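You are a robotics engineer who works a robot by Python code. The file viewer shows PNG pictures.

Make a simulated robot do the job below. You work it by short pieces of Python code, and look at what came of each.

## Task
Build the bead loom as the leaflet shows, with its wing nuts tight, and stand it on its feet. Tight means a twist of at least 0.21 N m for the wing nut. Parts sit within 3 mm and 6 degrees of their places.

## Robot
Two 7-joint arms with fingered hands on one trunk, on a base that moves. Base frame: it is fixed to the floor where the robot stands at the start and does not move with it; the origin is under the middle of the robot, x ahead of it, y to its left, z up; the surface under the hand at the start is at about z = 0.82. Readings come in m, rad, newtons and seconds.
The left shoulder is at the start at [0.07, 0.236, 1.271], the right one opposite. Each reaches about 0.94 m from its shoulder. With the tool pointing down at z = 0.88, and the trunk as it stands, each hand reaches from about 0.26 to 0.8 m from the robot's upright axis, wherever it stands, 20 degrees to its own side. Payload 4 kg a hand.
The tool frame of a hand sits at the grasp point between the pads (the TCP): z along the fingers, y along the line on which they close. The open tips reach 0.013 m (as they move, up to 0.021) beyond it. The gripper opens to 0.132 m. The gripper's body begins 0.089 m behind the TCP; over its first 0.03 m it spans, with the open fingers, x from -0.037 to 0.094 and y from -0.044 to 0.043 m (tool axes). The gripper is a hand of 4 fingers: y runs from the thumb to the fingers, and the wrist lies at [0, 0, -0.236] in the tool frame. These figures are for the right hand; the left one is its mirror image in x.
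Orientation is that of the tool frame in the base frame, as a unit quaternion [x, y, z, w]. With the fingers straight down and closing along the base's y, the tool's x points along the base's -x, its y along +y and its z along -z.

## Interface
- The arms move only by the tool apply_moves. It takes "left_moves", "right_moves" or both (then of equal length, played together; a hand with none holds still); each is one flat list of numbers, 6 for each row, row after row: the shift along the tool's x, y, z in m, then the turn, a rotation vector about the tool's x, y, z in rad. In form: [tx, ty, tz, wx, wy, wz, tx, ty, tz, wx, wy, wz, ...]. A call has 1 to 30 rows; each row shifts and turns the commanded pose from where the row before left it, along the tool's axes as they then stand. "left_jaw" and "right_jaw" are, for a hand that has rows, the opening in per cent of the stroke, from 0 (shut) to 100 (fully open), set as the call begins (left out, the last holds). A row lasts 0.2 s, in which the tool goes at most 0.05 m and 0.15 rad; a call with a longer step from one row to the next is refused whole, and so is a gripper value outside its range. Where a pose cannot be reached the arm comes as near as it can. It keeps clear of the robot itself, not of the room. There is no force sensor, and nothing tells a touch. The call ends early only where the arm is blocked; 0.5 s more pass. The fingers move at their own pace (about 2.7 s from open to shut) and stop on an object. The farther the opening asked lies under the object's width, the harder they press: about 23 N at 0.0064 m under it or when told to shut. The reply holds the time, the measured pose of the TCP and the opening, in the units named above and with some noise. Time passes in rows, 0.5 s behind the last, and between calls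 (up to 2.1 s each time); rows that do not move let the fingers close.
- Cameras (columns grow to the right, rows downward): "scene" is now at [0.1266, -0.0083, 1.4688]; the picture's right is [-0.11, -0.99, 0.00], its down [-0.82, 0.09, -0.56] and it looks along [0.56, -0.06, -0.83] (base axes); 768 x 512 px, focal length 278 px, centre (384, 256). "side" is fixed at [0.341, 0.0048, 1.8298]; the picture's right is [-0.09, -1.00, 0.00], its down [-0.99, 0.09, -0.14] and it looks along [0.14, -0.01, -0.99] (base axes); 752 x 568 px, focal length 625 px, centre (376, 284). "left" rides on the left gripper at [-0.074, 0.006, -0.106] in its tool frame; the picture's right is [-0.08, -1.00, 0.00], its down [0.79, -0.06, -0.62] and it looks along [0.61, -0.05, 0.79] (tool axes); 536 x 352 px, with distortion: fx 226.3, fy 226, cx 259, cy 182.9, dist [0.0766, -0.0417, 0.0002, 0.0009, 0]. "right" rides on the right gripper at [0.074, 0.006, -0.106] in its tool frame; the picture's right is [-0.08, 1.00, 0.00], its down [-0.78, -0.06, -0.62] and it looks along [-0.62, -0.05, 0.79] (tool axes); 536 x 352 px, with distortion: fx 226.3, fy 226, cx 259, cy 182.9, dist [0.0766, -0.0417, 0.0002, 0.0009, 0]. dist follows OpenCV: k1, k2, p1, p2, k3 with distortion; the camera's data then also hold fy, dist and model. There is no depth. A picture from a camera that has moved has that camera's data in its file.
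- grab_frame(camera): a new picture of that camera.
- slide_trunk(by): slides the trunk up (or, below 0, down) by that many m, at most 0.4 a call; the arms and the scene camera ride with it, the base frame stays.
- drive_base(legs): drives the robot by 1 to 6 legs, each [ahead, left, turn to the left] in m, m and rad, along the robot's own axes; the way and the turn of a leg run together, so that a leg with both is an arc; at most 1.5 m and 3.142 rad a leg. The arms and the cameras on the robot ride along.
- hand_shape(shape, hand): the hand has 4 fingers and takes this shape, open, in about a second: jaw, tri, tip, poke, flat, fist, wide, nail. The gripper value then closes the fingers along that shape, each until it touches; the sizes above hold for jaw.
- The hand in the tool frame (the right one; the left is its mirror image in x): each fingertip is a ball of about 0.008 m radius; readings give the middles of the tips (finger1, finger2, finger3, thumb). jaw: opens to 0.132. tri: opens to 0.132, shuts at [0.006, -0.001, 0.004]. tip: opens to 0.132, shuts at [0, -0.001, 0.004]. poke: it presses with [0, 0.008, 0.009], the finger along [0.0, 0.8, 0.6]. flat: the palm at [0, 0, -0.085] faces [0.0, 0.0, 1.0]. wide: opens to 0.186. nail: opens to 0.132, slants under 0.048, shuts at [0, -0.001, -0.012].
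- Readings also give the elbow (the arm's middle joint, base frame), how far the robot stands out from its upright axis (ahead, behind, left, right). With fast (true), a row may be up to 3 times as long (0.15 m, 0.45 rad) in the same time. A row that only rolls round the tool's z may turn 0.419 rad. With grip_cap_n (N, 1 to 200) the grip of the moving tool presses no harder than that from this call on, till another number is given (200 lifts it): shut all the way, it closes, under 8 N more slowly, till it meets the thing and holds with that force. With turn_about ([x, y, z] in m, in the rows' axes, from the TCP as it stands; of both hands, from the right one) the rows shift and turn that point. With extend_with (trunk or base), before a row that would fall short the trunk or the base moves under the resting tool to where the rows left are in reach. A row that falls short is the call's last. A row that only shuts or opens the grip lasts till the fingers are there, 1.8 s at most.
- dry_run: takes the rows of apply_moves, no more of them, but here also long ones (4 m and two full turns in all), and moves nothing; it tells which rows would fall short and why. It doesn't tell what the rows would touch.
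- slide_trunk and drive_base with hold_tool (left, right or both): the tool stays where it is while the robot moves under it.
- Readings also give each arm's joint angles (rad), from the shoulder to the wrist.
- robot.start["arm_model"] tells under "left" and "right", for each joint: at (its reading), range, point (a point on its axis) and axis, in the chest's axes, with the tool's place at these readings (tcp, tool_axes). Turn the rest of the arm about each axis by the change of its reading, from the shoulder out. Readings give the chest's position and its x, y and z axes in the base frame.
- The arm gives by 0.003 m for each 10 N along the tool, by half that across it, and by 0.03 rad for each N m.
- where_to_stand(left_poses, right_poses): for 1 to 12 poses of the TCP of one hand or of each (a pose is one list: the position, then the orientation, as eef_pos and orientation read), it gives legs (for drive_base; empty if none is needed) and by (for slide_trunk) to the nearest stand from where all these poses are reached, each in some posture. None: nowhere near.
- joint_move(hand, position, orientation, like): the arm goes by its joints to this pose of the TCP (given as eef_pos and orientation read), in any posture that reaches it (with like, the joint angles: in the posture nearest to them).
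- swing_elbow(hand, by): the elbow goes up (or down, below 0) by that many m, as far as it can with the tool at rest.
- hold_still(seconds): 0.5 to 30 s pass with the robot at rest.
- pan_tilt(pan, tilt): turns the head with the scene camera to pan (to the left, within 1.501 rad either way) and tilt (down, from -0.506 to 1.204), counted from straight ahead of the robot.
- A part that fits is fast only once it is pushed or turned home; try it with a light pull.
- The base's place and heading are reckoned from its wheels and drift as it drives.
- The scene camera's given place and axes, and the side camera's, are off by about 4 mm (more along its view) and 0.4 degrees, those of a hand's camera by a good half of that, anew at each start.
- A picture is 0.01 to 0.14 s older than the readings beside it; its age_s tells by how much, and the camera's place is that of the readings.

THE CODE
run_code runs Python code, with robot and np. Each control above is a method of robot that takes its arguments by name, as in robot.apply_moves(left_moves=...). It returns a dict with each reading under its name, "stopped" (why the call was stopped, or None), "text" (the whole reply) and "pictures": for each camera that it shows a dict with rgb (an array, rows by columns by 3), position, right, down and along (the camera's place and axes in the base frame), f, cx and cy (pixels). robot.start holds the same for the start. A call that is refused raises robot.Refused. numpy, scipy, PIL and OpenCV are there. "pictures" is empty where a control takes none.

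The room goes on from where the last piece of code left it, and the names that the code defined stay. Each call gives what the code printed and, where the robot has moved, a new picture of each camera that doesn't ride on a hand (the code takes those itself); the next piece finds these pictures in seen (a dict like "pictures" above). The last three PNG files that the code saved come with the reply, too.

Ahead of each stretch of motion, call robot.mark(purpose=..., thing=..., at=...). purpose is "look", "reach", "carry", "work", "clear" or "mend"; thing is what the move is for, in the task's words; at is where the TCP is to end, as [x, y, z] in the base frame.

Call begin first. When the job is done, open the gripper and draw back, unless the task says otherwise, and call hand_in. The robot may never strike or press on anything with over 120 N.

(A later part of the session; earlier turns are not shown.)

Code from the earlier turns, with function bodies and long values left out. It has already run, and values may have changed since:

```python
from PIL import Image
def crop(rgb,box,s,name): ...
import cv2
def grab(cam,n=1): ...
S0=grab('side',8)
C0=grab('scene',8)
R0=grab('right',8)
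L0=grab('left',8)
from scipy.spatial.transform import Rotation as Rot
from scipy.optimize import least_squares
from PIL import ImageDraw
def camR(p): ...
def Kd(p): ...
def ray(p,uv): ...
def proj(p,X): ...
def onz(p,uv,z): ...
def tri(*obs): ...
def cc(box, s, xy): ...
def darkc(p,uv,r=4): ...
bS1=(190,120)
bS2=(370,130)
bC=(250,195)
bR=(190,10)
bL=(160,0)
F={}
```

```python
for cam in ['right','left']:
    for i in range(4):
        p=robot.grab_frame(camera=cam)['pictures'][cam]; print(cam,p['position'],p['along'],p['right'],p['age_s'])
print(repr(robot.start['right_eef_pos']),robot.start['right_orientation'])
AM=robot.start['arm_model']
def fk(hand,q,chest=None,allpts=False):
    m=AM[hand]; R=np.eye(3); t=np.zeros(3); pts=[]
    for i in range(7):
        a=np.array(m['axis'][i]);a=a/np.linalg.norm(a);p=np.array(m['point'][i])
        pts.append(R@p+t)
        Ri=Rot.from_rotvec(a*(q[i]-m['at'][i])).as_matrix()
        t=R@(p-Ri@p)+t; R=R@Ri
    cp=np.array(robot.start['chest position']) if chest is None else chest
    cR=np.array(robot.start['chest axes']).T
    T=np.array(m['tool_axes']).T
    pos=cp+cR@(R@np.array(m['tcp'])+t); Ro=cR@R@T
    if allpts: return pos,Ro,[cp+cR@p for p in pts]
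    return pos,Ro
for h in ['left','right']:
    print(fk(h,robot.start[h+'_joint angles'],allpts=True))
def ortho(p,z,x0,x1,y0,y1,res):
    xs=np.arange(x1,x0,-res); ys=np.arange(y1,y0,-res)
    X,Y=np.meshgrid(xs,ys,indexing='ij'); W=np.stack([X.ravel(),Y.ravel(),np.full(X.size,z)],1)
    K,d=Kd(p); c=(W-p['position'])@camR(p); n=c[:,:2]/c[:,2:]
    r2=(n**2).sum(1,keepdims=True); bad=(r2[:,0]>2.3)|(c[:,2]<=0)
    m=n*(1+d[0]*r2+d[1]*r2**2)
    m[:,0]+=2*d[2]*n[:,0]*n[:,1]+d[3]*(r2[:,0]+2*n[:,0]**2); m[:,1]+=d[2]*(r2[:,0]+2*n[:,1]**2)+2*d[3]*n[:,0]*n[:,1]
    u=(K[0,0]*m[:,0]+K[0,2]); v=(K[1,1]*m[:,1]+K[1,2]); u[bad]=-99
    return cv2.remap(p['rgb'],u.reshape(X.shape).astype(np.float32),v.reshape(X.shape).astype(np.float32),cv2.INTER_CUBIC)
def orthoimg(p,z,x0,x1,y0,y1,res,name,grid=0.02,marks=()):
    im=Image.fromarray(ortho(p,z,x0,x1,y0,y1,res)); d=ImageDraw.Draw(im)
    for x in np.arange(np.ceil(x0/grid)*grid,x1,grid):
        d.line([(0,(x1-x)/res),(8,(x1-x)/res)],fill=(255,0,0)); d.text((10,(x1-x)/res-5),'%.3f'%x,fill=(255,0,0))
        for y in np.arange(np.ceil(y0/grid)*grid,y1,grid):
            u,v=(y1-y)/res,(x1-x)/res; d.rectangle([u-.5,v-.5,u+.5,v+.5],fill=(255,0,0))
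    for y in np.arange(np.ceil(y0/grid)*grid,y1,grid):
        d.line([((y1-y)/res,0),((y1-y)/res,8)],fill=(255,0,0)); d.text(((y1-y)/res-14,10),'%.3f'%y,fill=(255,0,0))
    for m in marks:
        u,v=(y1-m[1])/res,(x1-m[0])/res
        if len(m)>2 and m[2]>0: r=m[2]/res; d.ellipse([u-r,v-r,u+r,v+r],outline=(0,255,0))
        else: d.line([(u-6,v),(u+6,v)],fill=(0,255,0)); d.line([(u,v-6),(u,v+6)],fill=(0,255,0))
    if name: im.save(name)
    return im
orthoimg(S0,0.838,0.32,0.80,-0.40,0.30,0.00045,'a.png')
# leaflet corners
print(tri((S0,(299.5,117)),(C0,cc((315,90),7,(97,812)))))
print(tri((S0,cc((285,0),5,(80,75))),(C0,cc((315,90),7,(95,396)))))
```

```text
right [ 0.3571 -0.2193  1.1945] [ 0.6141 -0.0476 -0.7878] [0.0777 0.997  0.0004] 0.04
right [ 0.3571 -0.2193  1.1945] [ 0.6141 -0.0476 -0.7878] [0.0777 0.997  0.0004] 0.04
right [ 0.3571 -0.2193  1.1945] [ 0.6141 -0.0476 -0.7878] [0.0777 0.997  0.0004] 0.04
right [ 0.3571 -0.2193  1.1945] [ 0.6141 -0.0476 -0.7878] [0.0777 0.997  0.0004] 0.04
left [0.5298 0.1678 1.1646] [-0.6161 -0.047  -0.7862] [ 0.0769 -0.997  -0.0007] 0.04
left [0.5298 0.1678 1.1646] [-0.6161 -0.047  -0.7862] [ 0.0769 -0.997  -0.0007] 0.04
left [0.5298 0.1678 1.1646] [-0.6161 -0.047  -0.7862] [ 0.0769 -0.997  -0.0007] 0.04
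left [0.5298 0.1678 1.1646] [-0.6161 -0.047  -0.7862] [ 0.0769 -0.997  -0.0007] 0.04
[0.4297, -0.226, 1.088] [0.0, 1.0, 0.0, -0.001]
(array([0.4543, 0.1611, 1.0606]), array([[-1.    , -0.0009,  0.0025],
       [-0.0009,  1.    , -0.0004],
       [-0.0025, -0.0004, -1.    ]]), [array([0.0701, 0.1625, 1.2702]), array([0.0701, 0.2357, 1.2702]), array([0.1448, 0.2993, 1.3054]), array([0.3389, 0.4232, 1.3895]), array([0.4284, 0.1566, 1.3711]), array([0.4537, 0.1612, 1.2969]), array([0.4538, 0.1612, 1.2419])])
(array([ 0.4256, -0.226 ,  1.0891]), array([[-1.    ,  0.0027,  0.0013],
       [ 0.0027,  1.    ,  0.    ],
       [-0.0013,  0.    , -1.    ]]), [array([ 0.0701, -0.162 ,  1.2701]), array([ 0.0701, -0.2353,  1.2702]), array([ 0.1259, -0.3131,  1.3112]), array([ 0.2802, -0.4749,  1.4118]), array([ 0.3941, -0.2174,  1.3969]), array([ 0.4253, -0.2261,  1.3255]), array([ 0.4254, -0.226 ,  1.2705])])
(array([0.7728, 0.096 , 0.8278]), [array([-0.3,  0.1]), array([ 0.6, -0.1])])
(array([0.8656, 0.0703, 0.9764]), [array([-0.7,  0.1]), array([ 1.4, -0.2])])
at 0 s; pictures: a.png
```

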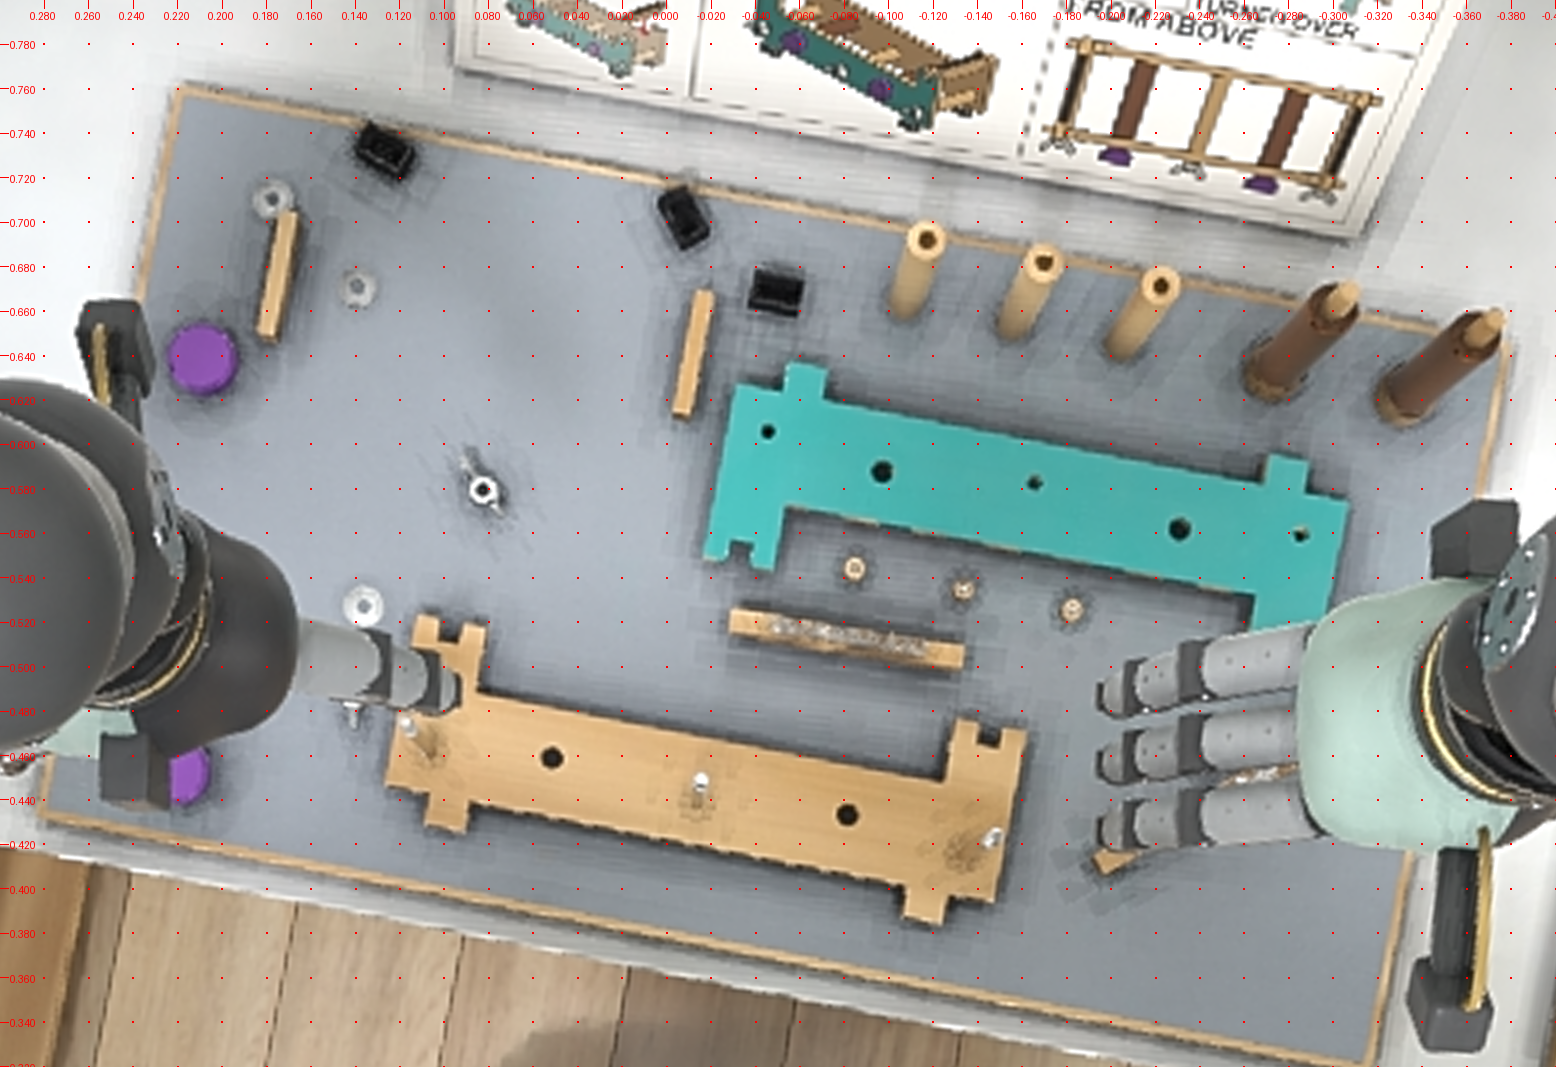

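```python
R_DOWN=np.diag([-1.,1.,-1.])
def Rz(a): return Rot.from_euler('z',a,degrees=True).as_matrix()
def Rax(ax,a):
    ax=np.array(ax,float); return Rot.from_rotvec(ax/np.linalg.norm(ax)*np.radians(a)).as_matrix()
def RD(psi): return Rz(psi)@R_DOWN
def q2R(q): return Rot.from_quat(q).as_matrix()
cur=dict(robot.start)
CMD={h:(np.array(cur[h+'_eef_pos']),q2R(cur[h+'_orientation'])) for h in ['left','right']}
def meas(h): return np.array(cur[h+'_eef_pos']),q2R(cur[h+'_orientation'])
def sample(start,wps,smooth=True):
    # wps: (pos,R,step[,astep]); R None keeps the orientation
    ps=[np.array(start[0],float)];Rs=[start[1]]
    for w in wps:
        p=np.array(w[0],float);R=Rs[-1] if w[1] is None else w[1]; st=w[2] if len(w)>2 else .04; ast=w[3] if len(w)>3 else .14
        p0,R0_=ps[-1],Rs[-1]; rv=Rot.from_matrix(R0_.T@R).as_rotvec()
        n=max(1,int(np.ceil(max(np.linalg.norm(p-p0)/st,np.linalg.norm(rv)/ast)-1e-6)))
        for i in range(1,n+1):
            ps.append(p0+(p-p0)*i/n);Rs.append(R0_@Rot.from_rotvec(rv*i/n).as_matrix())
    if smooth and len(ps)>3:
        P_=[ps[0]]+ps+[ps[-1]]*2; Q=[Rs[0]]+Rs+[Rs[-1]]*2; ps2=[ps[0]];Rs2=[Rs[0]]
        for i in range(2,len(P_)-1):
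            ps2.append(.2*P_[i-1]+.6*P_[i]+.2*P_[i+1])
            a=Rot.from_matrix(Q[i].T@Q[i-1]).as_rotvec();b=Rot.from_matrix(Q[i].T@Q[i+1]).as_rotvec()
            Rs2.append(Q[i]@Rot.from_rotvec(.2*(a+b)).as_matrix())
        ps,Rs=ps2,Rs2
    return list(zip(ps[1:],Rs[1:]))
def torows(start,poses):
    out=[];p0,R0_=start
    for p,R in poses:
        out+=list(R0_.T@(p-p0))+list(Rot.from_matrix(R0_.T@R).as_rotvec()); p0,R0_=p,R
    return [float(x) for x in out]
def status(hs=('left','right')):
    for h in hs:
        p,R=meas(h);e=p-CMD[h][0];w=Rot.from_matrix(R@CMD[h][1].T).as_rotvec()
        print(h,'t=%.1f'%cur['t'],'pos',p,'err mm',np.round(e*1e3,1),'rot mrad',np.round(w*1e3,1),'open',cur[h+'_opening'],'q',cur[h+'_joint angles'])
LOG=[]
def play(left=None,right=None,ljaw=None,rjaw=None,quiet=False,**kw):
    global cur
    seq={h:list(s) for h,s in (('left',left),('right',right)) if s is not None}
    n=max(len(s) for s in seq.values())
    for h in seq: seq[h]+= [seq[h][-1]]*(n-len(seq[h]))
    for i in range(0,n,30):
        a=dict(kw)
        for h in seq: a[h+'_moves']=torows(CMD[h],seq[h][i:i+30])
        if ljaw is not None: a['left_jaw']=float(np.clip(ljaw/.132*100,0,100))
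        if rjaw is not None: a['right_jaw']=float(np.clip(rjaw/.132*100,0,100))
        r=robot.apply_moves(**a); cur=r
        for h in seq: CMD[h]=seq[h][i:i+30][-1]
        LOG.append(({k:v for k,v in r.items() if k!='pictures'},dict(CMD)))
        if r['stopped']:
            print('STOPPED',r['stopped'],r['text']); status(tuple(seq)); raise RuntimeError('stopped')
    if not quiet: status(tuple(seq))
    return r
def go(h,wps,jaw=None,smooth=True,**kw):
    s=sample(CMD[h],wps,smooth)
    return play(**{h:s,h[0]+'jaw':jaw},**kw)
def grip(h,jaw,n=1,**kw):
    return play(**{h:[CMD[h]]*n,h[0]+'jaw':jaw},**kw)
def shape(h,s):
    global cur
    cur=robot.hand_shape(shape=s,hand=h); print(cur[h+'_fingertips'],cur[h+'_opening'],cur['stopped'])
def dry(h,wps):
    poses=sample(CMD[h],[(w[0],w[1],1.,1.5) for w in wps],False)
    r=robot.dry_run(**{h+'_moves':torows(CMD[h],poses)}); print(r['text']); return r
def mark(p,t,at): robot.mark(purpose=p,thing=t,at=[round(float(x),4) for x in at])
PSI=79.5
r=dry('right',[((.6655,-.107,.97),RD(PSI)),((.6655,-.107,.905),None),((.6655,-.107,1.0),None),((.46,.107,1.05),None),((.46,.107,.91),None)])
print(r.keys())
r=dry('left',[((.60,.28,1.02),RD(80))])
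r=dry('right',[((.578,-.163,.97),RD(-100.5)),((.578,-.163,.85),None)])
```

```text
right hand would fall short: row 4, 5 (row 4: the arm would meet the other arm; short by 0.039 m and 0.0 rad; the last pose is in reach with the trunk moved by -0.55 m; with extend_with the robot looks for a place from which the rows are in reach)
right fingertips at the last pose, as now bent (base frame): [[0.382, 0.098, 0.906], [0.386, 0.121, 0.906], [0.39, 0.143, 0.906], [0.532, 0.093, 0.907]]
dict_keys(['stopped', 'text', 'right hand would fall short', 'right fingertips at the last pose, as now bent (base frame)', 'pictures'])
every row is in reach
left fingertips at the last pose, as now bent (base frame): [[0.532, 0.316, 1.014], [0.528, 0.294, 1.014], [0.523, 0.271, 1.014], [0.675, 0.267, 1.016]]
every row is in reach
right fingertips at the last pose, as now bent (base frame): [[0.654, -0.154, 0.846], [0.65, -0.176, 0.846], [0.645, -0.199, 0.846], [0.503, -0.149, 0.847]]
at 0 s; pictures: scene, side
```

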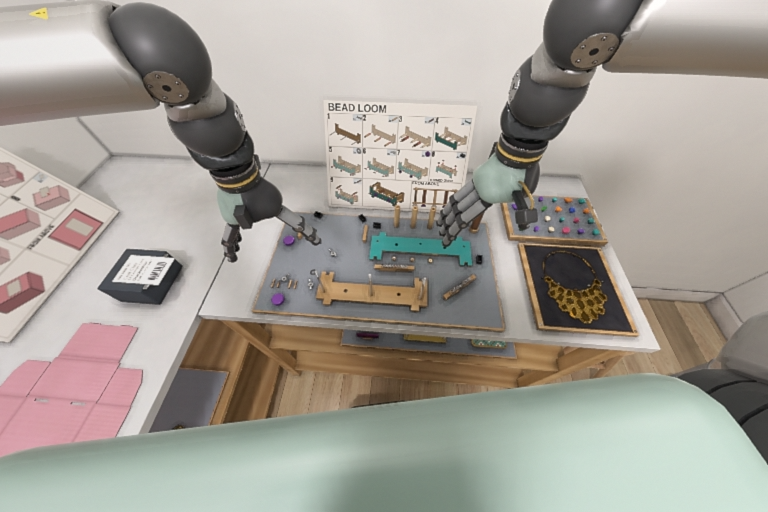

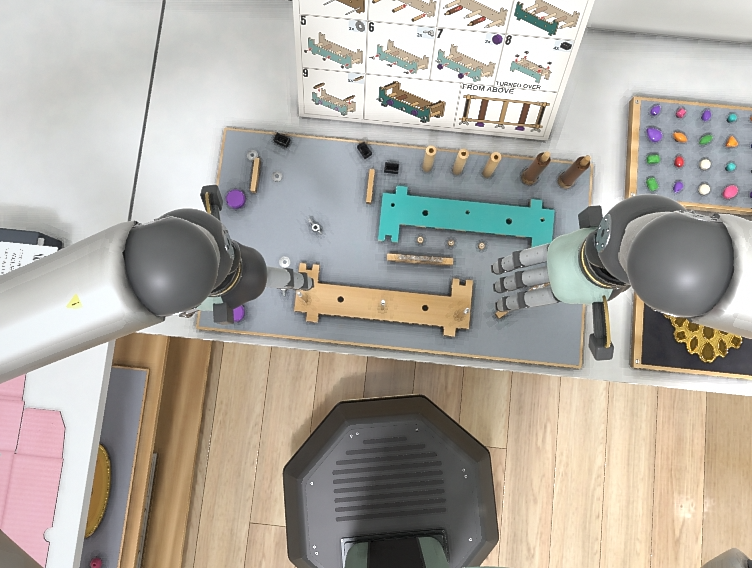

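```python
mark('reach','first spacer',(.6655,-.107,.903))
shape('right','tip')
sr=sample(CMD['right'],[((.6655,-.107,.955),RD(PSI),.04,.14)])
sl=sample(CMD['left'],[((.56,.31,1.02),RD(80),.04,.14)])
play(left=sl,right=sr,rjaw=.036)
print(cur['right_fingertips'],cur['chest position'])
R1=grab('right',4);L1=grab('left',4)
def big(p,name,s=2.5,box=None):
    return crop(p['rgb'],box or (0,0,p['rgb'].shape[1],p['rgb'].shape[0]),s,name)
big(R1,'r.png');big(L1,'l.png')
```

```text
[[0.0236, 0.1006, -0.0098], [-0.0005, 0.0744, 0.005], [-0.0236, 0.1003, -0.0096], [0.0004, -0.0765, 0.0044]] 0.1317 None
left t=4.3 pos [0.5592 0.3104 1.0202] err mm [-0.8  0.4  0.2] rot mrad [-4.1  1.8 -5.3] open 0.132 q [2.07, 0.77, -2.135, 1.653, -1.337, 0.333, -0.929]
right t=4.3 pos [ 0.6638 -0.1062  0.9567] err mm [-1.7  0.8  1.7] rot mrad [-3.3 -5.4 -3.7] open 0.037 q [1.841, 0.106, -2.211, 1.051, -1.152, 0.52, -0.414]
[[0.0227, 0.1019, -0.0124], [0.0007, 0.0258, 0.0054], [-0.0224, 0.1021, -0.0121], [0.0003, -0.0276, 0.0026]] [0.0057, 0.0016, 1.2694]
at 4 s; pictures: scene, side, r.png, l.png
```

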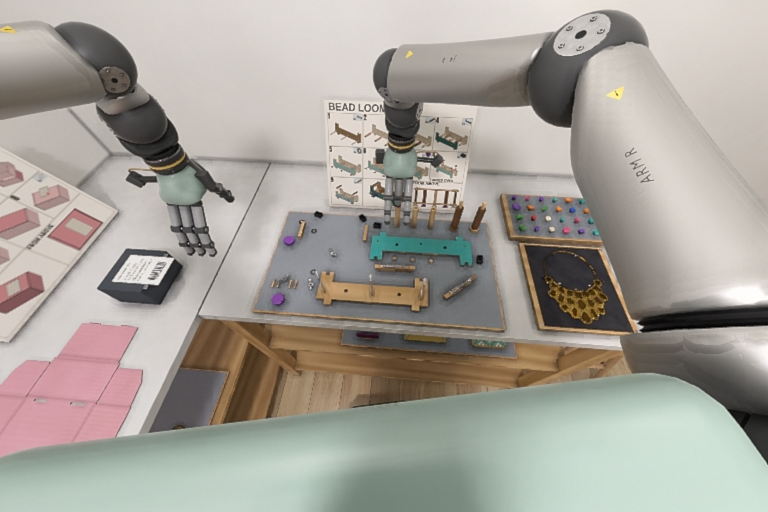

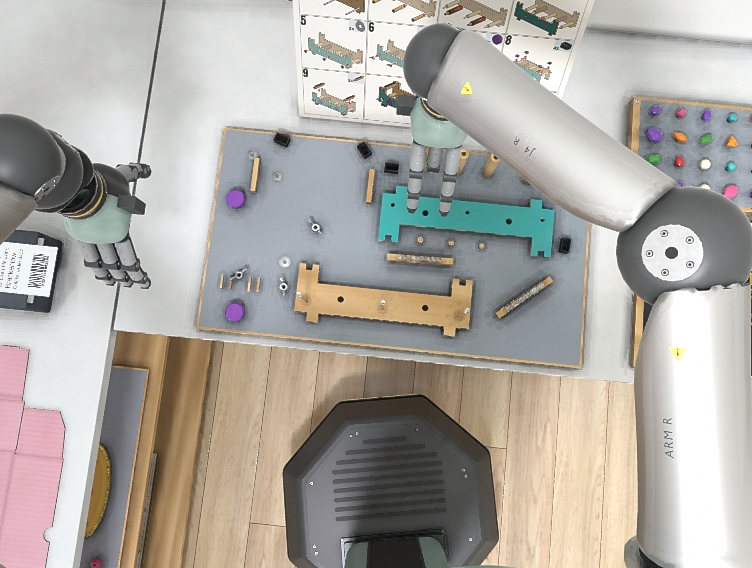

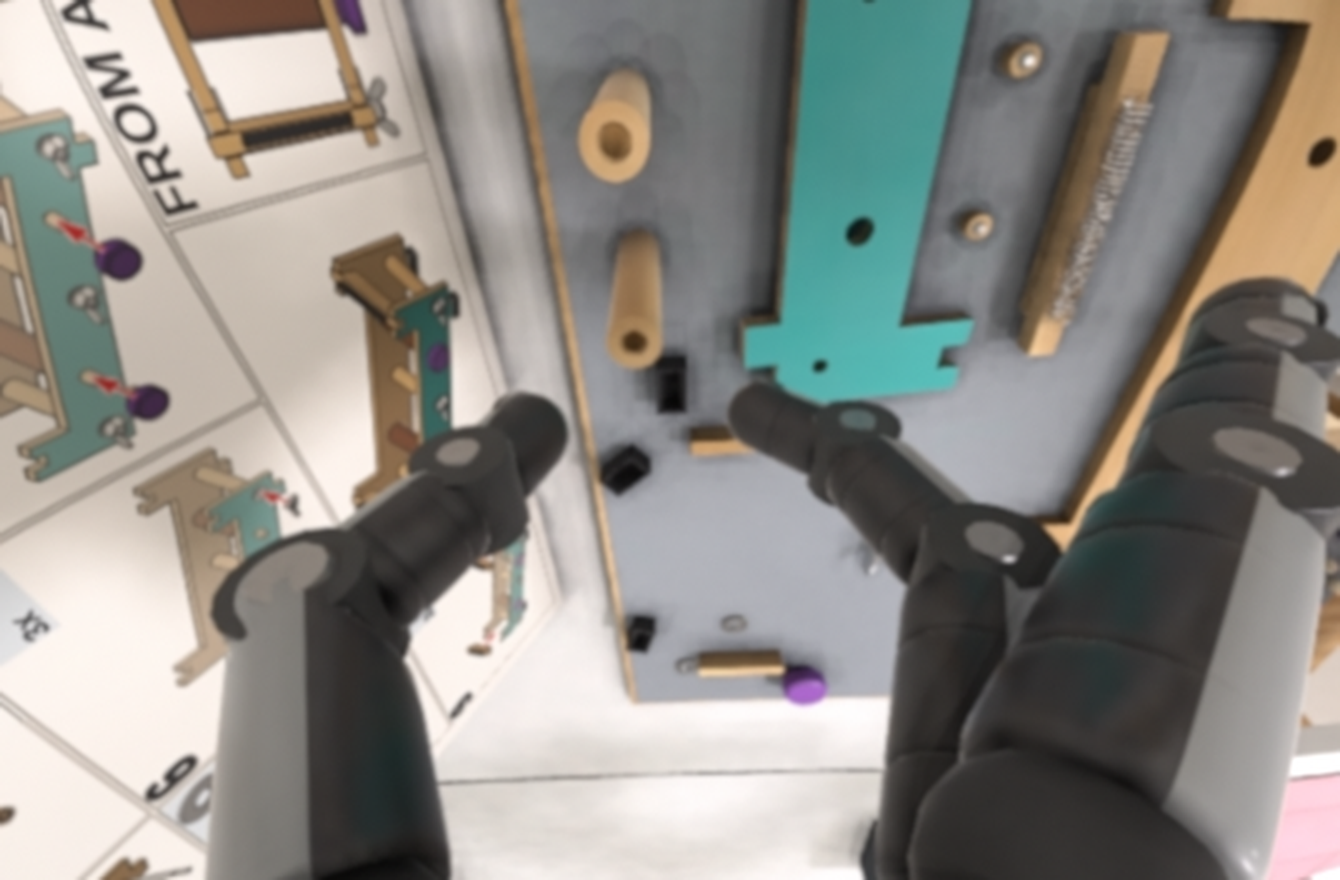

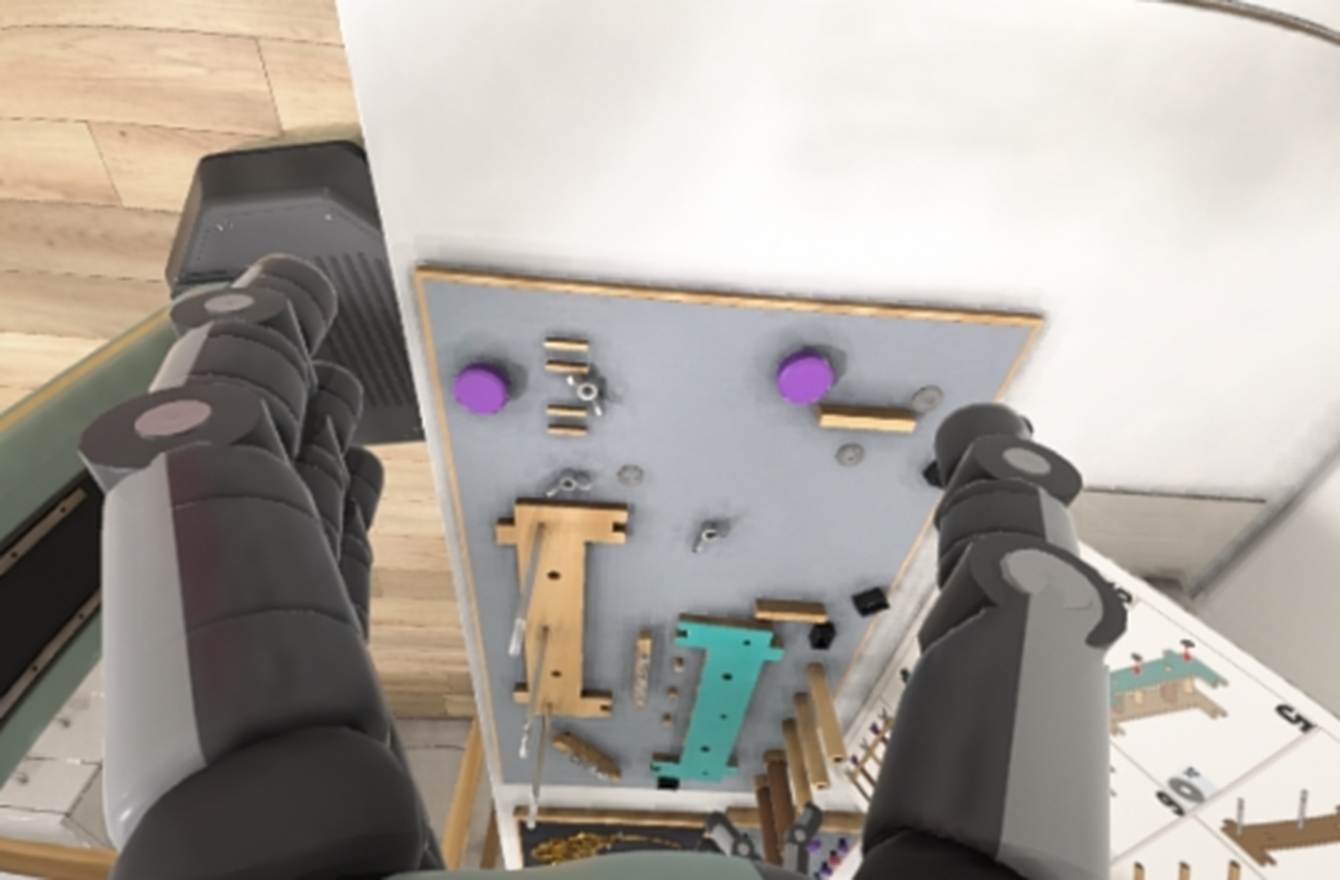

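```python
def zoom(p,c,r,s,name=None,gamma=1.,pts=(),polys=()):
    u,v=np.round(c).astype(int); rx,ry=(r,r) if np.isscalar(r) else r
    box=(u-rx,v-ry,u+rx,v+ry); a=(255*(p['rgb']/255.)**gamma).astype(np.uint8)
    im=Image.fromarray(a).crop(box).resize((2*rx*s,2*ry*s),Image.BICUBIC); d=ImageDraw.Draw(im)
    f=lambda q:((q[0]-box[0]+.5)*s,(q[1]-box[1]+.5)*s)
    st=5 if max(rx,ry)<=30 else 10
    for x in range(int(np.ceil(box[0]/st)*st),box[2],st):
        d.line([(f((x,0))[0],0),(f((x,0))[0],6)],fill=(255,0,0)); d.text((f((x,0))[0]-8,7),str(x),fill=(255,0,0))
    for y in range(int(np.ceil(box[1]/st)*st),box[3],st):
        d.line([(0,f((0,y))[1]),(6,f((0,y))[1])],fill=(255,0,0)); d.text((8,f((0,y))[1]-5),str(y),fill=(255,0,0))
    for q in pts:
        x,y=f(q); d.line([(x-5,y),(x+5,y)],fill=(0,255,0)); d.line([(x,y-5),(x,y+5)],fill=(0,255,0))
    for pl in polys:
        for q in pl:
            x,y=f(q); d.rectangle([x-.6,y-.6,x+.6,y+.6],fill=(0,255,0))
    if name: im.save(name)
    return im
def tile(ims,name,cols=None):
    cols=cols or len(ims); w=max(i.width for i in ims);h=max(i.height for i in ims); rows=-(-len(ims)//cols)
    o=Image.new('RGB',(w*cols,h*rows))
    for k,i in enumerate(ims): o.paste(i,(k%cols*w,k//cols*h))
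    o.save(name)
def circ(c,r,n=40,ax=(0,0,1)):
    ax=np.array(ax,float);a=np.cross(ax,[1,0.1,0.01]);a/=np.linalg.norm(a);b=np.cross(ax,a)
    t=np.linspace(0,2*np.pi,n,endpoint=False)[:,None]; return np.array(c)+r*(a*np.cos(t)+b*np.sin(t))
S1=grab('side',6);C1=grab('scene',6)
tile([zoom(R1,(258,170),30,12,gamma=.45),zoom(L1,(338,248),30,12,gamma=.45)],'a.png')
tile([zoom(R1,(248,50),30,12,polys=[proj(R1,circ((.6556,-.1552,.914),.008))]),zoom(R1,(254,122),30,12,polys=[proj(R1,circ((.6655,-.1069,.9134),.008))])],'b.png')
zoom(R1,(430,80),(60,80),8,'c.png')
```

```text
at 4 s; pictures: a.png, b.png, c.png
```

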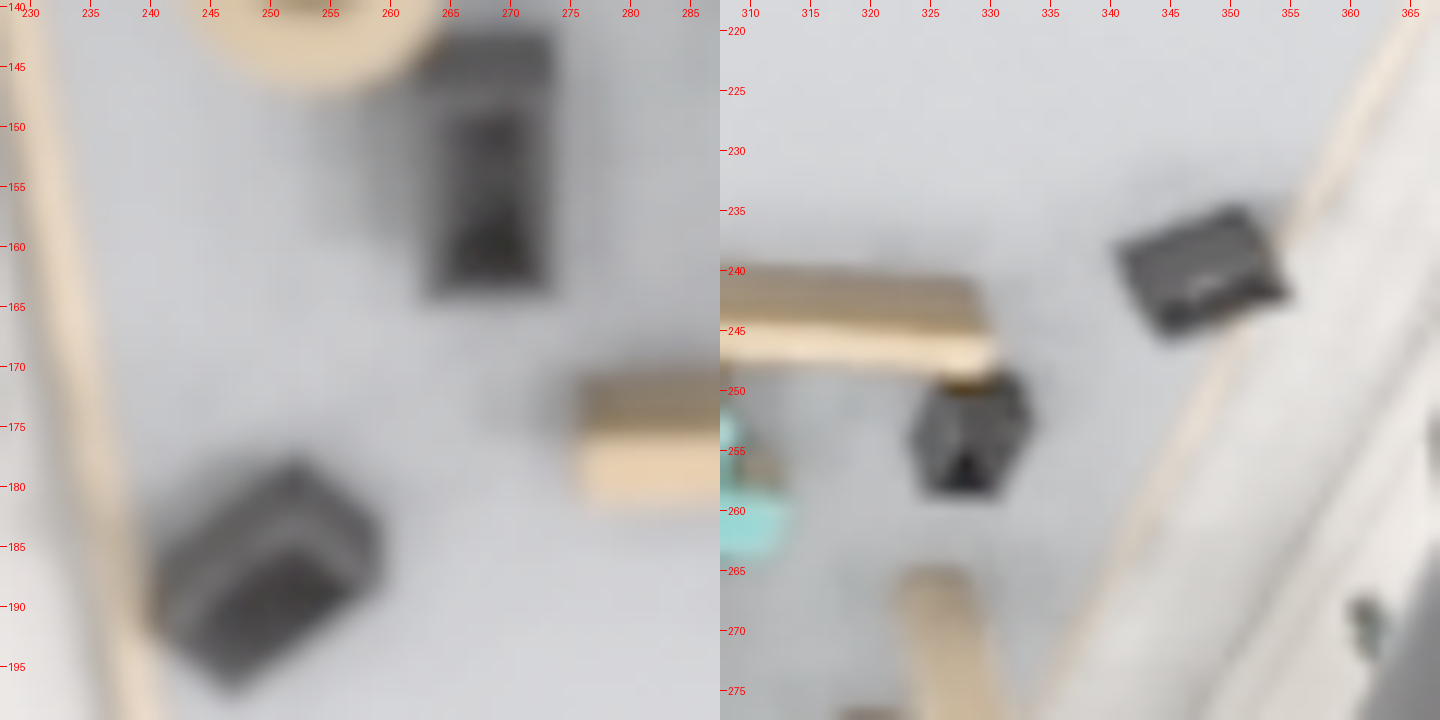

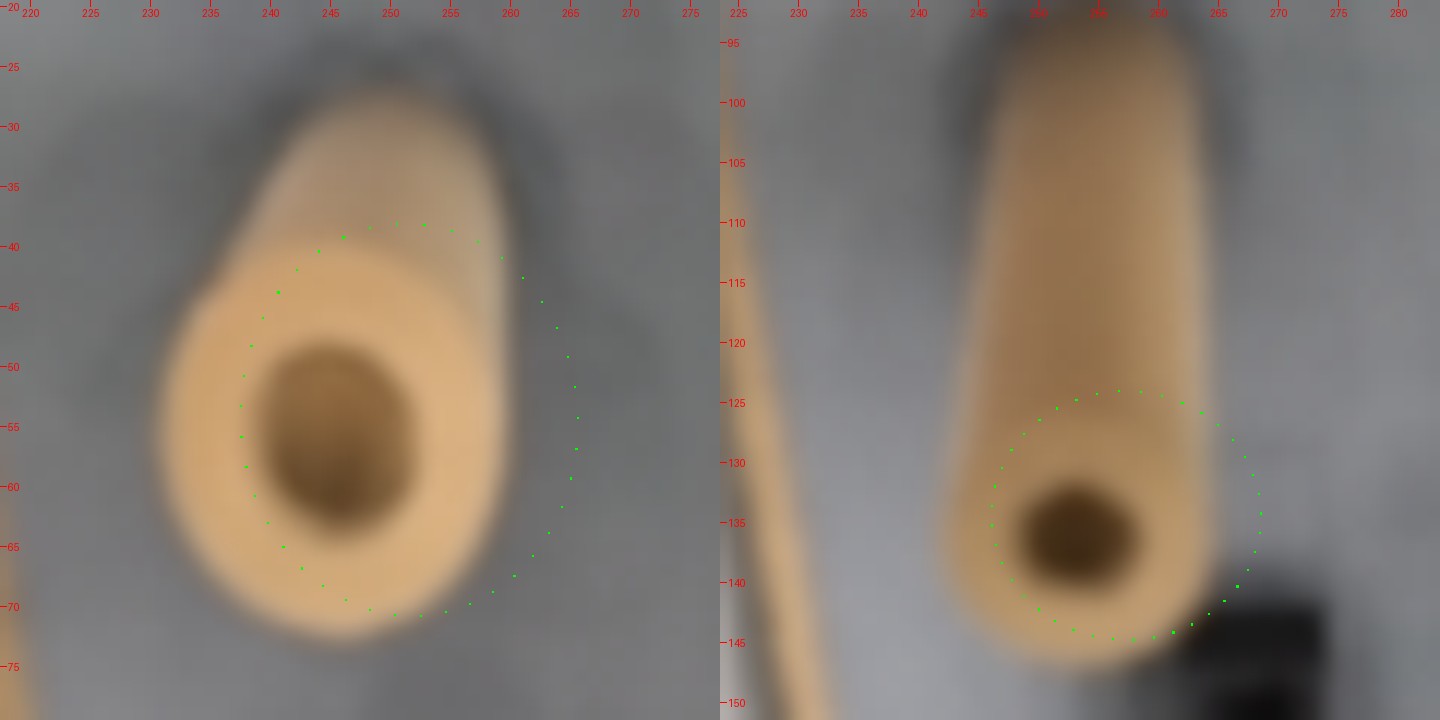

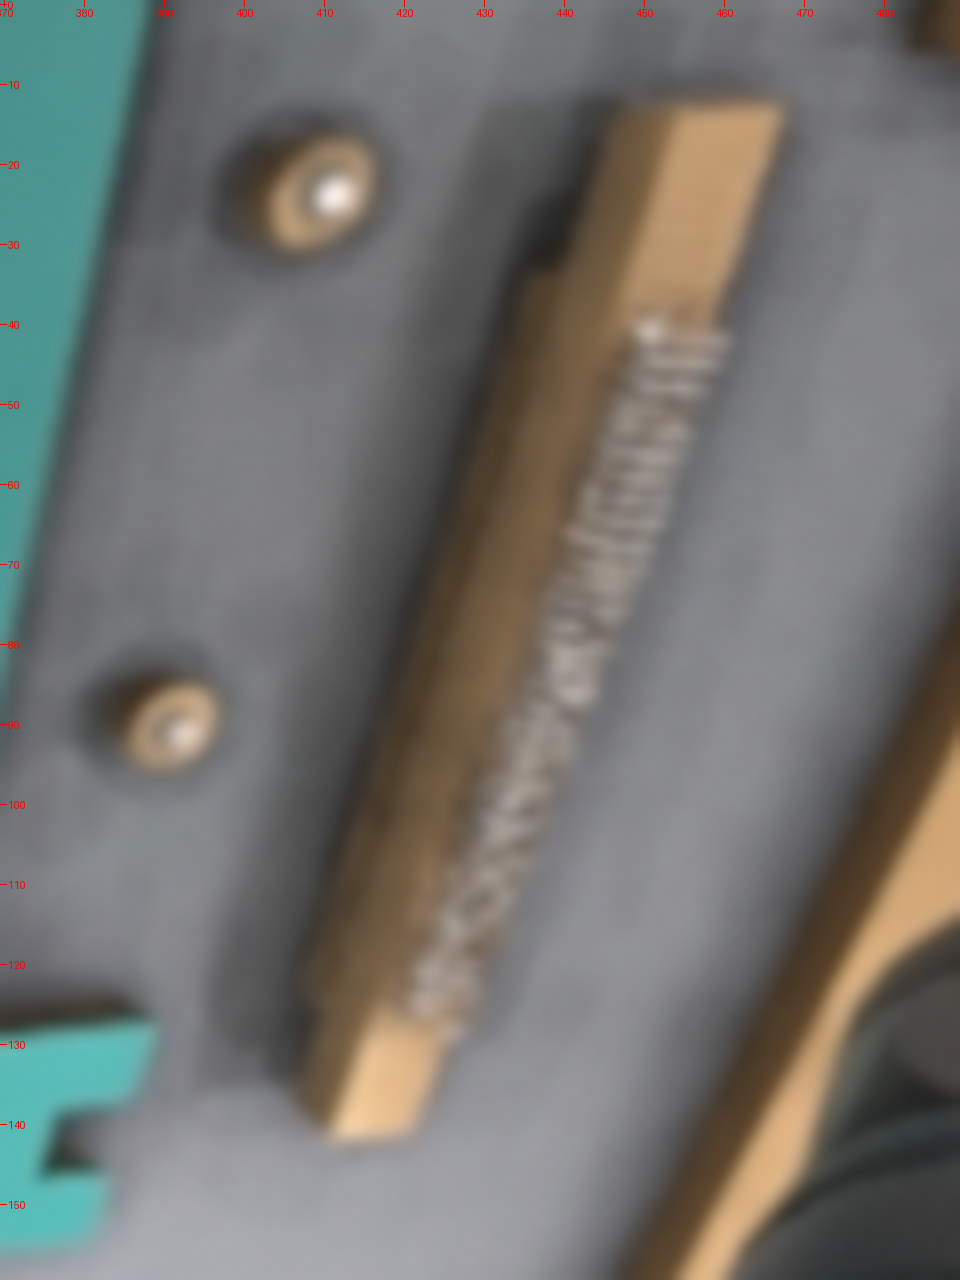

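```python
PT={k:tri(*o)[0] for k,o in F.items()}
ims=[]
for nm,p in (('R1',R1),('L1',L1)):
    for k in PT:
        uv=proj(p,PT[k])
        if 8<uv[0]<528 and 8<uv[1]<344 and np.dot(PT[k]-p['position'],p['along'])>0:
            im=zoom(p,uv,12,9,pts=[uv]); ImageDraw.Draw(im).text((100,200),nm+' '+k,fill=(255,255,0)); ims.append(im)
tile(ims,'a.png',7)
print(len(ims))
```

```text
37
at 4 s; pictures: a.png
```

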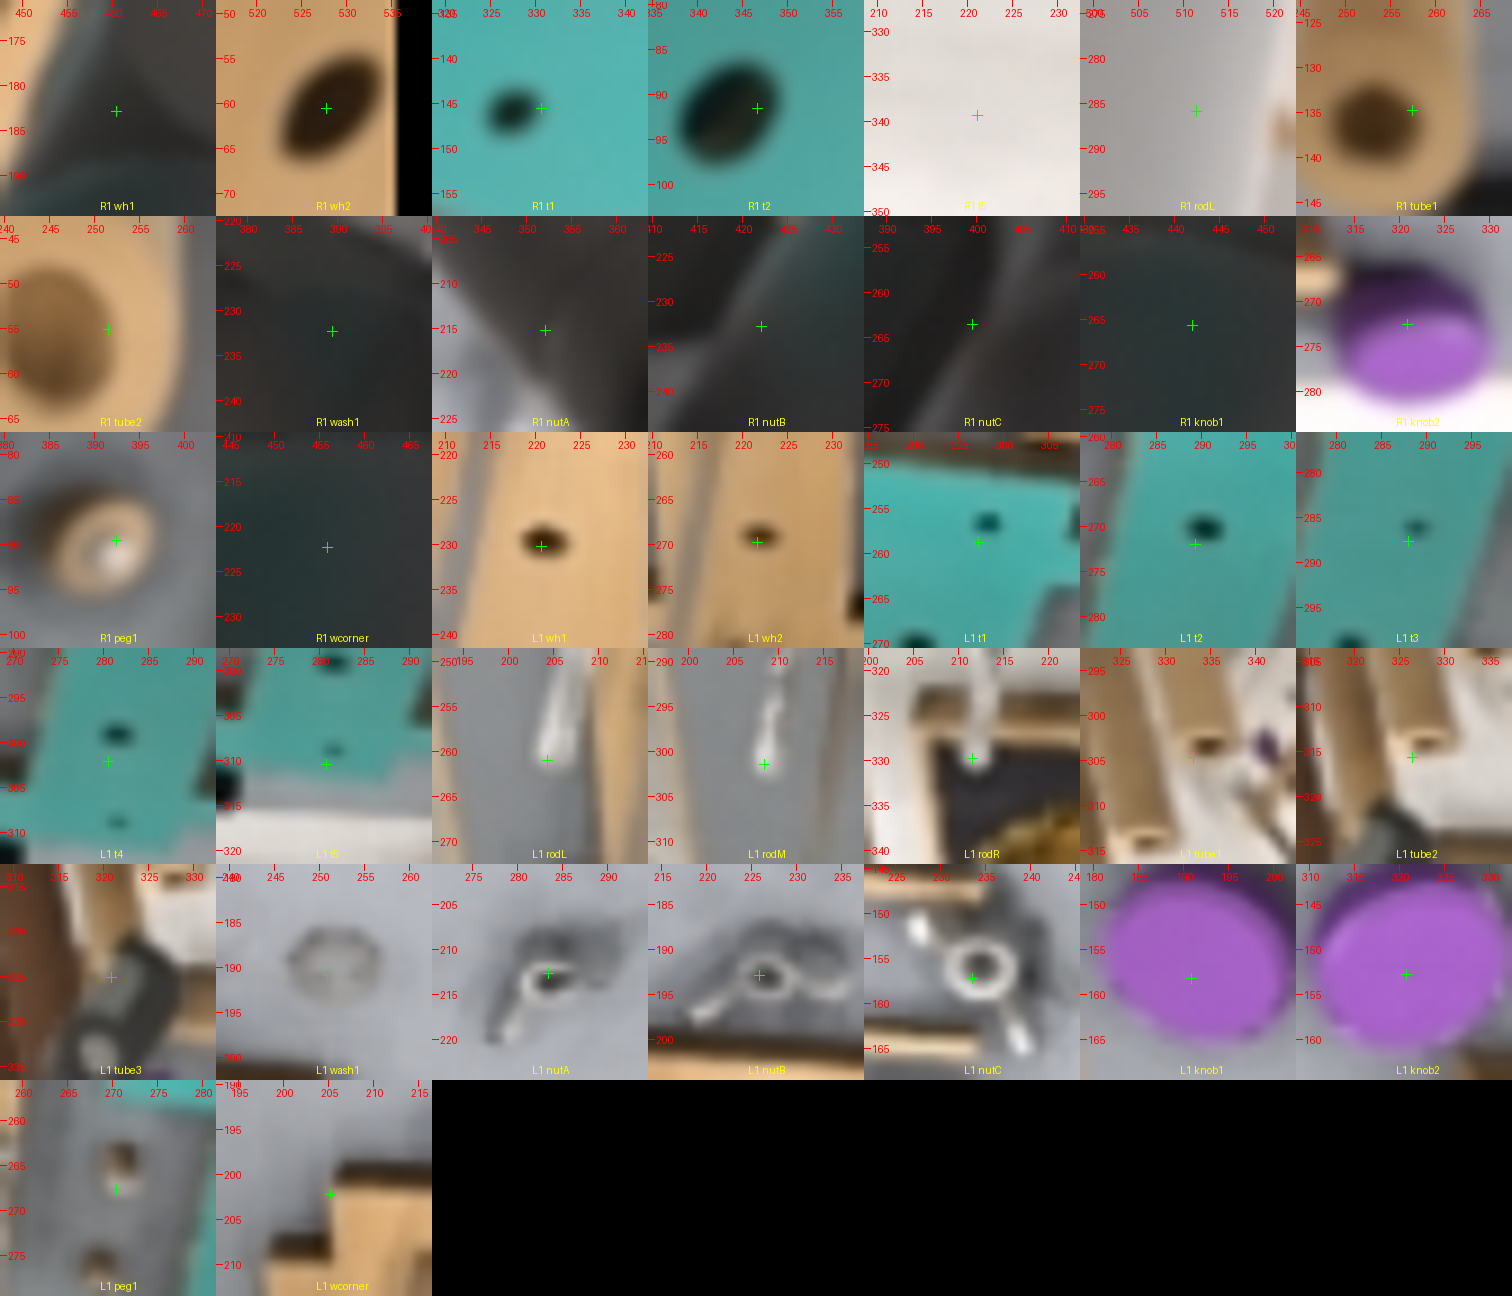

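```python
FR={}  # name -> (cam, picture)
OB=[]  # (frame, key, uv, sigma)
for n,c,p in (('S0','side',S0),('C0','scene',C0),('R0','right',R0),('L0','left',L0),('R1','right',R1),('L1','left',L1),('S1','side',S1),('C1','scene',C1)): FR[n]=(c,p)
def fname(p): return [n for n,(c,q) in FR.items() if q is p][0]
for k,o in F.items():
    for p,uv in o: OB.append((fname(p),k,np.array(uv,float),.25 if k[:2] in('wh','t1','t2','t3','t4','t5') else .5))
def add(fr,k,uv,s=.4): OB.append((fr,k,np.array(uv,float),s))
add('R1','wh2',darkc(R1,(528,60),7),.4);add('R1','t1',darkc(R1,(327,146),5),.25);add('R1','t2',darkc(R1,(343,92),8),.25)
add('R1','tube1',darkc(R1,(253,136),7),.3);add('R1','tube2',(245.4,56.3),.3);add('R1','knob2',(322.3,276.2),.5);add('R1','peg1',(391.3,90.3),.5)
for k,uv in dict(wh1=(221,230),wh2=(222,249+20),t1=(298,257),t2=(290,270),t3=(289,286),t4=(281,299)).items(): add('L1',k,darkc(L1,uv,3 if k[0]=='t' else 4),.25)
for k,uv in dict(t5=(281.6,309),rodL=(205.2,260.9),rodM=(208.6,301.7),rodR=(211.9,330),tube1=(334.6,303.5),tube2=(327.4,314.2),wash1=(251.4,189.8),nutA=(283.4,213.4),nutB=(226.6,193.1),nutC=(234.4,156.1),knob1=(191.7,156.7),knob2=(321.6,151.6),wcorner=(205.5,201.3)).items(): add('L1',k,uv,.5)
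CAL={c:np.zeros(6) for c in ('side','scene','left','right')}
SAMEZ=[['wh1','wh2','wcorner'],['t1','t2','t3','t4','t5'],['rodL','rodM','rodR'],['tube1','tube2','tube3'],['rol1','rol2'],['nutA','nutB','nutC'],['knob1','knob2']]
def corr(p,cam,d=None,e=None):
    d=CAL[cam] if d is None else d
    if e is not None: d=d+e
    R=camR(p); R2=R@Rot.from_rotvec(d[3:]).as_matrix(); q=dict(p)
    q['position']=p['position']+R@d[:3]; q['right'],q['down'],q['along']=R2.T; return q
def fproj(p,X):
    c=(np.atleast_2d(X)-p['position'])@np.array([p['right'],p['down'],p['along']]).T; n=c[:,:2]/c[:,2:]
    d=p.get('dist',np.zeros(5)); r2=(n**2).sum(1); k=1+d[0]*r2+d[1]*r2**2
    x=n[:,0]*k+2*d[2]*n[:,0]*n[:,1]+d[3]*(r2+2*n[:,0]**2); y=n[:,1]*k+d[2]*(r2+2*n[:,1]**2)+2*d[3]*n[:,0]*n[:,1]
    return np.stack([p['f']*x+p['cx'],p.get('fy',p['f'])*y+p['cy']],1)
FE={}; EXTRA=[]; FSIG=np.array([.0005]*3+[.0015]*3)
def BA(verbose=True):
    keys=sorted({o[1] for o in OB}); frs=[f for f in FR if any(o[0]==f for o in OB)]; cams=list(CAL)
    mov=[f for f in frs if FR[f][0]!='side']
    for k in keys:
        if k not in PT: PT[k]=tri(*[(corr(FR[o[0]][1],FR[o[0]][0]),o[2]) for o in OB if o[1]==k])[0]
    x0=np.r_[np.concatenate([CAL[c] for c in cams]),np.concatenate([FE.get(f,np.zeros(6)) for f in mov]),np.concatenate([PT[k] for k in keys])]
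    grp={f:(np.array([keys.index(o[1]) for o in OB if o[0]==f]),np.array([o[2] for o in OB if o[0]==f]),np.array([o[3] for o in OB if o[0]==f])) for f in frs}
    def un(x): return x[:24].reshape(4,6),x[24:24+6*len(mov)].reshape(-1,6),x[24+6*len(mov):].reshape(-1,3)
    def res(x,det=False):
        C,E,X=un(x); r=[]; D={}
        for f in frs:
            c,p=FR[f]; q=corr(p,c,C[cams.index(c)],E[mov.index(f)] if f in mov else None); i,uv,s=grp[f]
            e=fproj(q,X[i])-uv; D[f]=(i,e); r.append((e/s[:,None]).ravel())
        if det: return D
        for j,c in enumerate(cams):
            s=np.array([.003,.003,.005,.005,.005,.005])*(1 if c in('side','scene') else .55); r.append(C[j]/s)
        r.append((E/FSIG).ravel())
        for g in SAMEZ:
            z=np.array([X[keys.index(k),2] for k in g if k in keys]); r.append((z-z.mean())/.0003)
        for fn in EXTRA: r.append(np.atleast_1d(fn(lambda k:X[keys.index(k)],dict(zip(cams,C)))))
        return np.concatenate(r)
    s=least_squares(res,x0,x_scale=.001,loss='soft_l1',f_scale=2.); C,E,X=un(s.x)
    cov=np.linalg.inv(s.jac.T@s.jac); sd=np.sqrt(np.diag(cov)); sC,sE,sX=un(sd)
    for j,c in enumerate(cams): CAL[c]=C[j].copy()
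    for j,f in enumerate(mov): FE[f]=E[j].copy()
    for j,k in enumerate(keys): PT[k]=X[j].copy()
    print('cost',s.cost,'n',len(s.fun),len(s.x))
    for j,c in enumerate(cams): print(c,np.round(C[j]*1e3,1),'+-',np.round(sC[j]*1e3,1))
    if verbose:
        for j,k in enumerate(keys):
            if verbose is True or k in verbose: print(k,X[j],np.round(sX[j]*1e3,1))
    for f,(i,e) in res(s.x,True).items():
        print(f,'rms %.2f'%np.sqrt((e**2).mean()),np.round(FE.get(f,np.zeros(6))*1e3,1),[(keys[a],np.round(b,1)) for a,b in zip(i,e) if np.abs(b).max()>.9])
BA()
```

```text
cost 21.209261212870558 n 255 123
side [-1.3 -0.6 -6.1 -0.3 -0.9 -4.7] +- [2.2 2.3 2.7 2.3 2.3 1.9]
scene [ 1.6 -0.2 -7.7  1.3 -1.8 -1.2] +- [2.  2.1 2.2 2.9 2.9 2.4]
left [-0.3 -0.3 -0.1  1.2 -0.3 -1. ] +- [0.8 1.1 1.4 1.7 1.9 1.8]
right [ 0.5 -1.   1.7  0.1 -1.2  0.2] +- [1.  1.2 1.4 1.9 2.1 2. ]
knob1 [0.4517 0.2236 0.8445] [0.8 0.8 1.8]
knob2 [0.6379 0.2123 0.8443] [0.9 0.9 1.8]
nutA [0.5802 0.086  0.8383] [0.9 0.9 1.8]
nutB [0.4867 0.1442 0.8383] [0.7 0.8 1.8]
nutC [0.5121 0.2146 0.8384] [0.7 0.8 1.8]
peg1 [ 0.5454 -0.0825  0.8388] [0.8 0.9 1.9]
rodL [0.4608 0.1084 0.9403] [0.6 0.7 1.6]
rodM [ 0.4381 -0.0113  0.9401] [0.6 0.7 1.6]
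rodR [ 0.4162 -0.1305  0.9403] [0.7 0.9 1.6]
rol1 [ 0.6373 -0.2729  0.9417] [1.5 1.4 2.2]
rol2 [ 0.6271 -0.3323  0.9417] [1.5 1.5 2.2]
t1 [ 0.6061 -0.0424  0.843 ] [0.7 0.8 1.7]
t2 [ 0.5881 -0.0943  0.8428] [0.7 0.8 1.8]
t3 [ 0.5833 -0.1627  0.843 ] [0.8 1.  1.8]
t4 [ 0.5626 -0.228   0.8429] [0.9 1.1 1.8]
t5 [ 0.5603 -0.2828  0.843 ] [0.9 1.2 1.8]
tube1 [ 0.6687 -0.1057  0.9104] [0.9 0.9 1.7]
tube2 [ 0.6592 -0.1548  0.9103] [0.9 1.  1.8]
tube3 [ 0.6501 -0.2039  0.9103] [1.1 1.2 1.8]
wash1 [0.5283 0.1405 0.8312] [0.7 0.7 2.1]
wcorner [0.4472 0.1295 0.8395] [0.7 0.7 1.7]
wh1 [0.4588 0.0541 0.8395] [0.6 0.6 1.7]
wh2 [ 0.4338 -0.0794  0.8397] [0.7 0.8 1.7]
S0 rms 0.15 [0. 0. 0. 0. 0. 0.] []
C0 rms 0.25 [ 0.  -0.  -0.1  0.1 -0.2 -0.1] []
R0 rms 0.19 [ 0.  -0.1 -0.2  0.4  0.2  0.2] []
L0 rms 0.22 [-0.  -0.2 -0.2  0.7 -0.2 -0. ] []
R1 rms 0.08 [ 0.   0.   0.3 -0.4 -0.5 -0.2] []
L1 rms 0.21 [-0.   0.2  0.2 -0.4  0.1 -0.3] []
at 4 s; pictures: none, as the robot has not moved
```

```python
def cp(p,cam,fr=None): return corr(p,cam,None,FE.get(fr) if fr else None)
def tipsW(h):
    p,R=meas(h); return p+np.array(cur[h+'_fingertips'])@R.T
def sph(p,c,r,n=40):
    v=c-p['position'];v/=np.linalg.norm(v); return proj(p,circ(c,r,n,v))
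q=cp(R1,'right'); T=tipsW('right')
zoom(q,(258,170),(80,45),9,'a.png',gamma=.7,polys=[sph(q,T[1],.008),sph(q,T[3],.008)])
p,R=meas('right'); print('cam in tool',R.T@(R1['position']-p), R.T@camR(R1))
p0=np.array(robot.start['right_eef_pos']);R0_=q2R(robot.start['right_orientation']); print(R0_.T@(R0['position']-p0),R0_.T@camR(R0))
p,R=meas('left'); print('cam in tool L',R.T@(L1['position']-p), R.T@camR(L1))
p0=np.array(robot.start['left_eef_pos']);R0_=q2R(robot.start['left_orientation']); print(R0_.T@(L0['position']-p0),R0_.T@camR(L0))
print(cur['text'])
```

```text
cam in tool [ 0.0725  0.0049 -0.1057] [[-0.0775 -0.7861 -0.6132]
 [ 0.997  -0.0624 -0.046 ]
 [-0.0021 -0.6149  0.7886]]
[ 0.0728  0.0067 -0.1064] [[-0.0777 -0.7842 -0.6157]
 [ 0.997  -0.0615 -0.0476]
 [-0.0005 -0.6175  0.7866]]
cam in tool L [-0.0763  0.0056 -0.1066] [[-0.0763  0.7843  0.6156]
 [-0.9971 -0.0602 -0.0469]
 [ 0.0003 -0.6174  0.7866]]
[-0.0734  0.0078 -0.1044] [[-0.0749  0.7853  0.6146]
 [-0.9972 -0.0593 -0.0458]
 [ 0.0005 -0.6163  0.7875]]
t: 4.3
left_eef_pos: [0.5592, 0.3104, 1.0202]
left_orientation: [-0.641, 0.768, -0.001, -0.002]
left_opening: 0.132
left_shape: jaw
left_fingertips: [[-0.0227, 0.0737, 0.005], [0.0002, 0.0739, 0.005], [0.0228, 0.0739, 0.0058], [-0.0003, -0.0762, 0.0038]]
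left_joint angles: [2.07, 0.77, -2.135, 1.653, -1.337, 0.333, -0.929]
left_elbow: [0.3131, 0.4569, 1.3814]
right_eef_pos: [0.6638, -0.1062, 0.9567]
right_orientation: [-0.638, 0.77, -0.003, 0.001]
right_opening: 0.037
right_shape: tip
right_fingertips: [[0.0227, 0.1019, -0.0124], [0.0007, 0.0258, 0.0054], [-0.0224, 0.1021, -0.0121], [0.0003, -0.0276, 0.0026]]
right_joint angles: [1.841, 0.106, -2.211, 1.051, -1.152, 0.52, -0.414]
right_elbow: [0.4084, -0.2507, 1.3448]
left joints allow a turn about the tool's z of: [2.094, -3.84]
right joints allow a turn about the tool's z of: [3.665, -2.793]
trunk travel left (down, up): [-0.75, 0.19]
robot x, y, heading: [0.0014, 0.0018, 0.002]
stands out: [0.733, 0.288, 0.543, 0.331]
chest position: [0.0057, 0.0016, 1.2694]
chest axes: [[1.0, 0.0, -0.0042], [0.0, 1.0, -0.0008], [0.0042, 0.0008, 1.0]]
head pan, tilt: [-0.112, 0.97]
at 4 s; pictures: a.png
```

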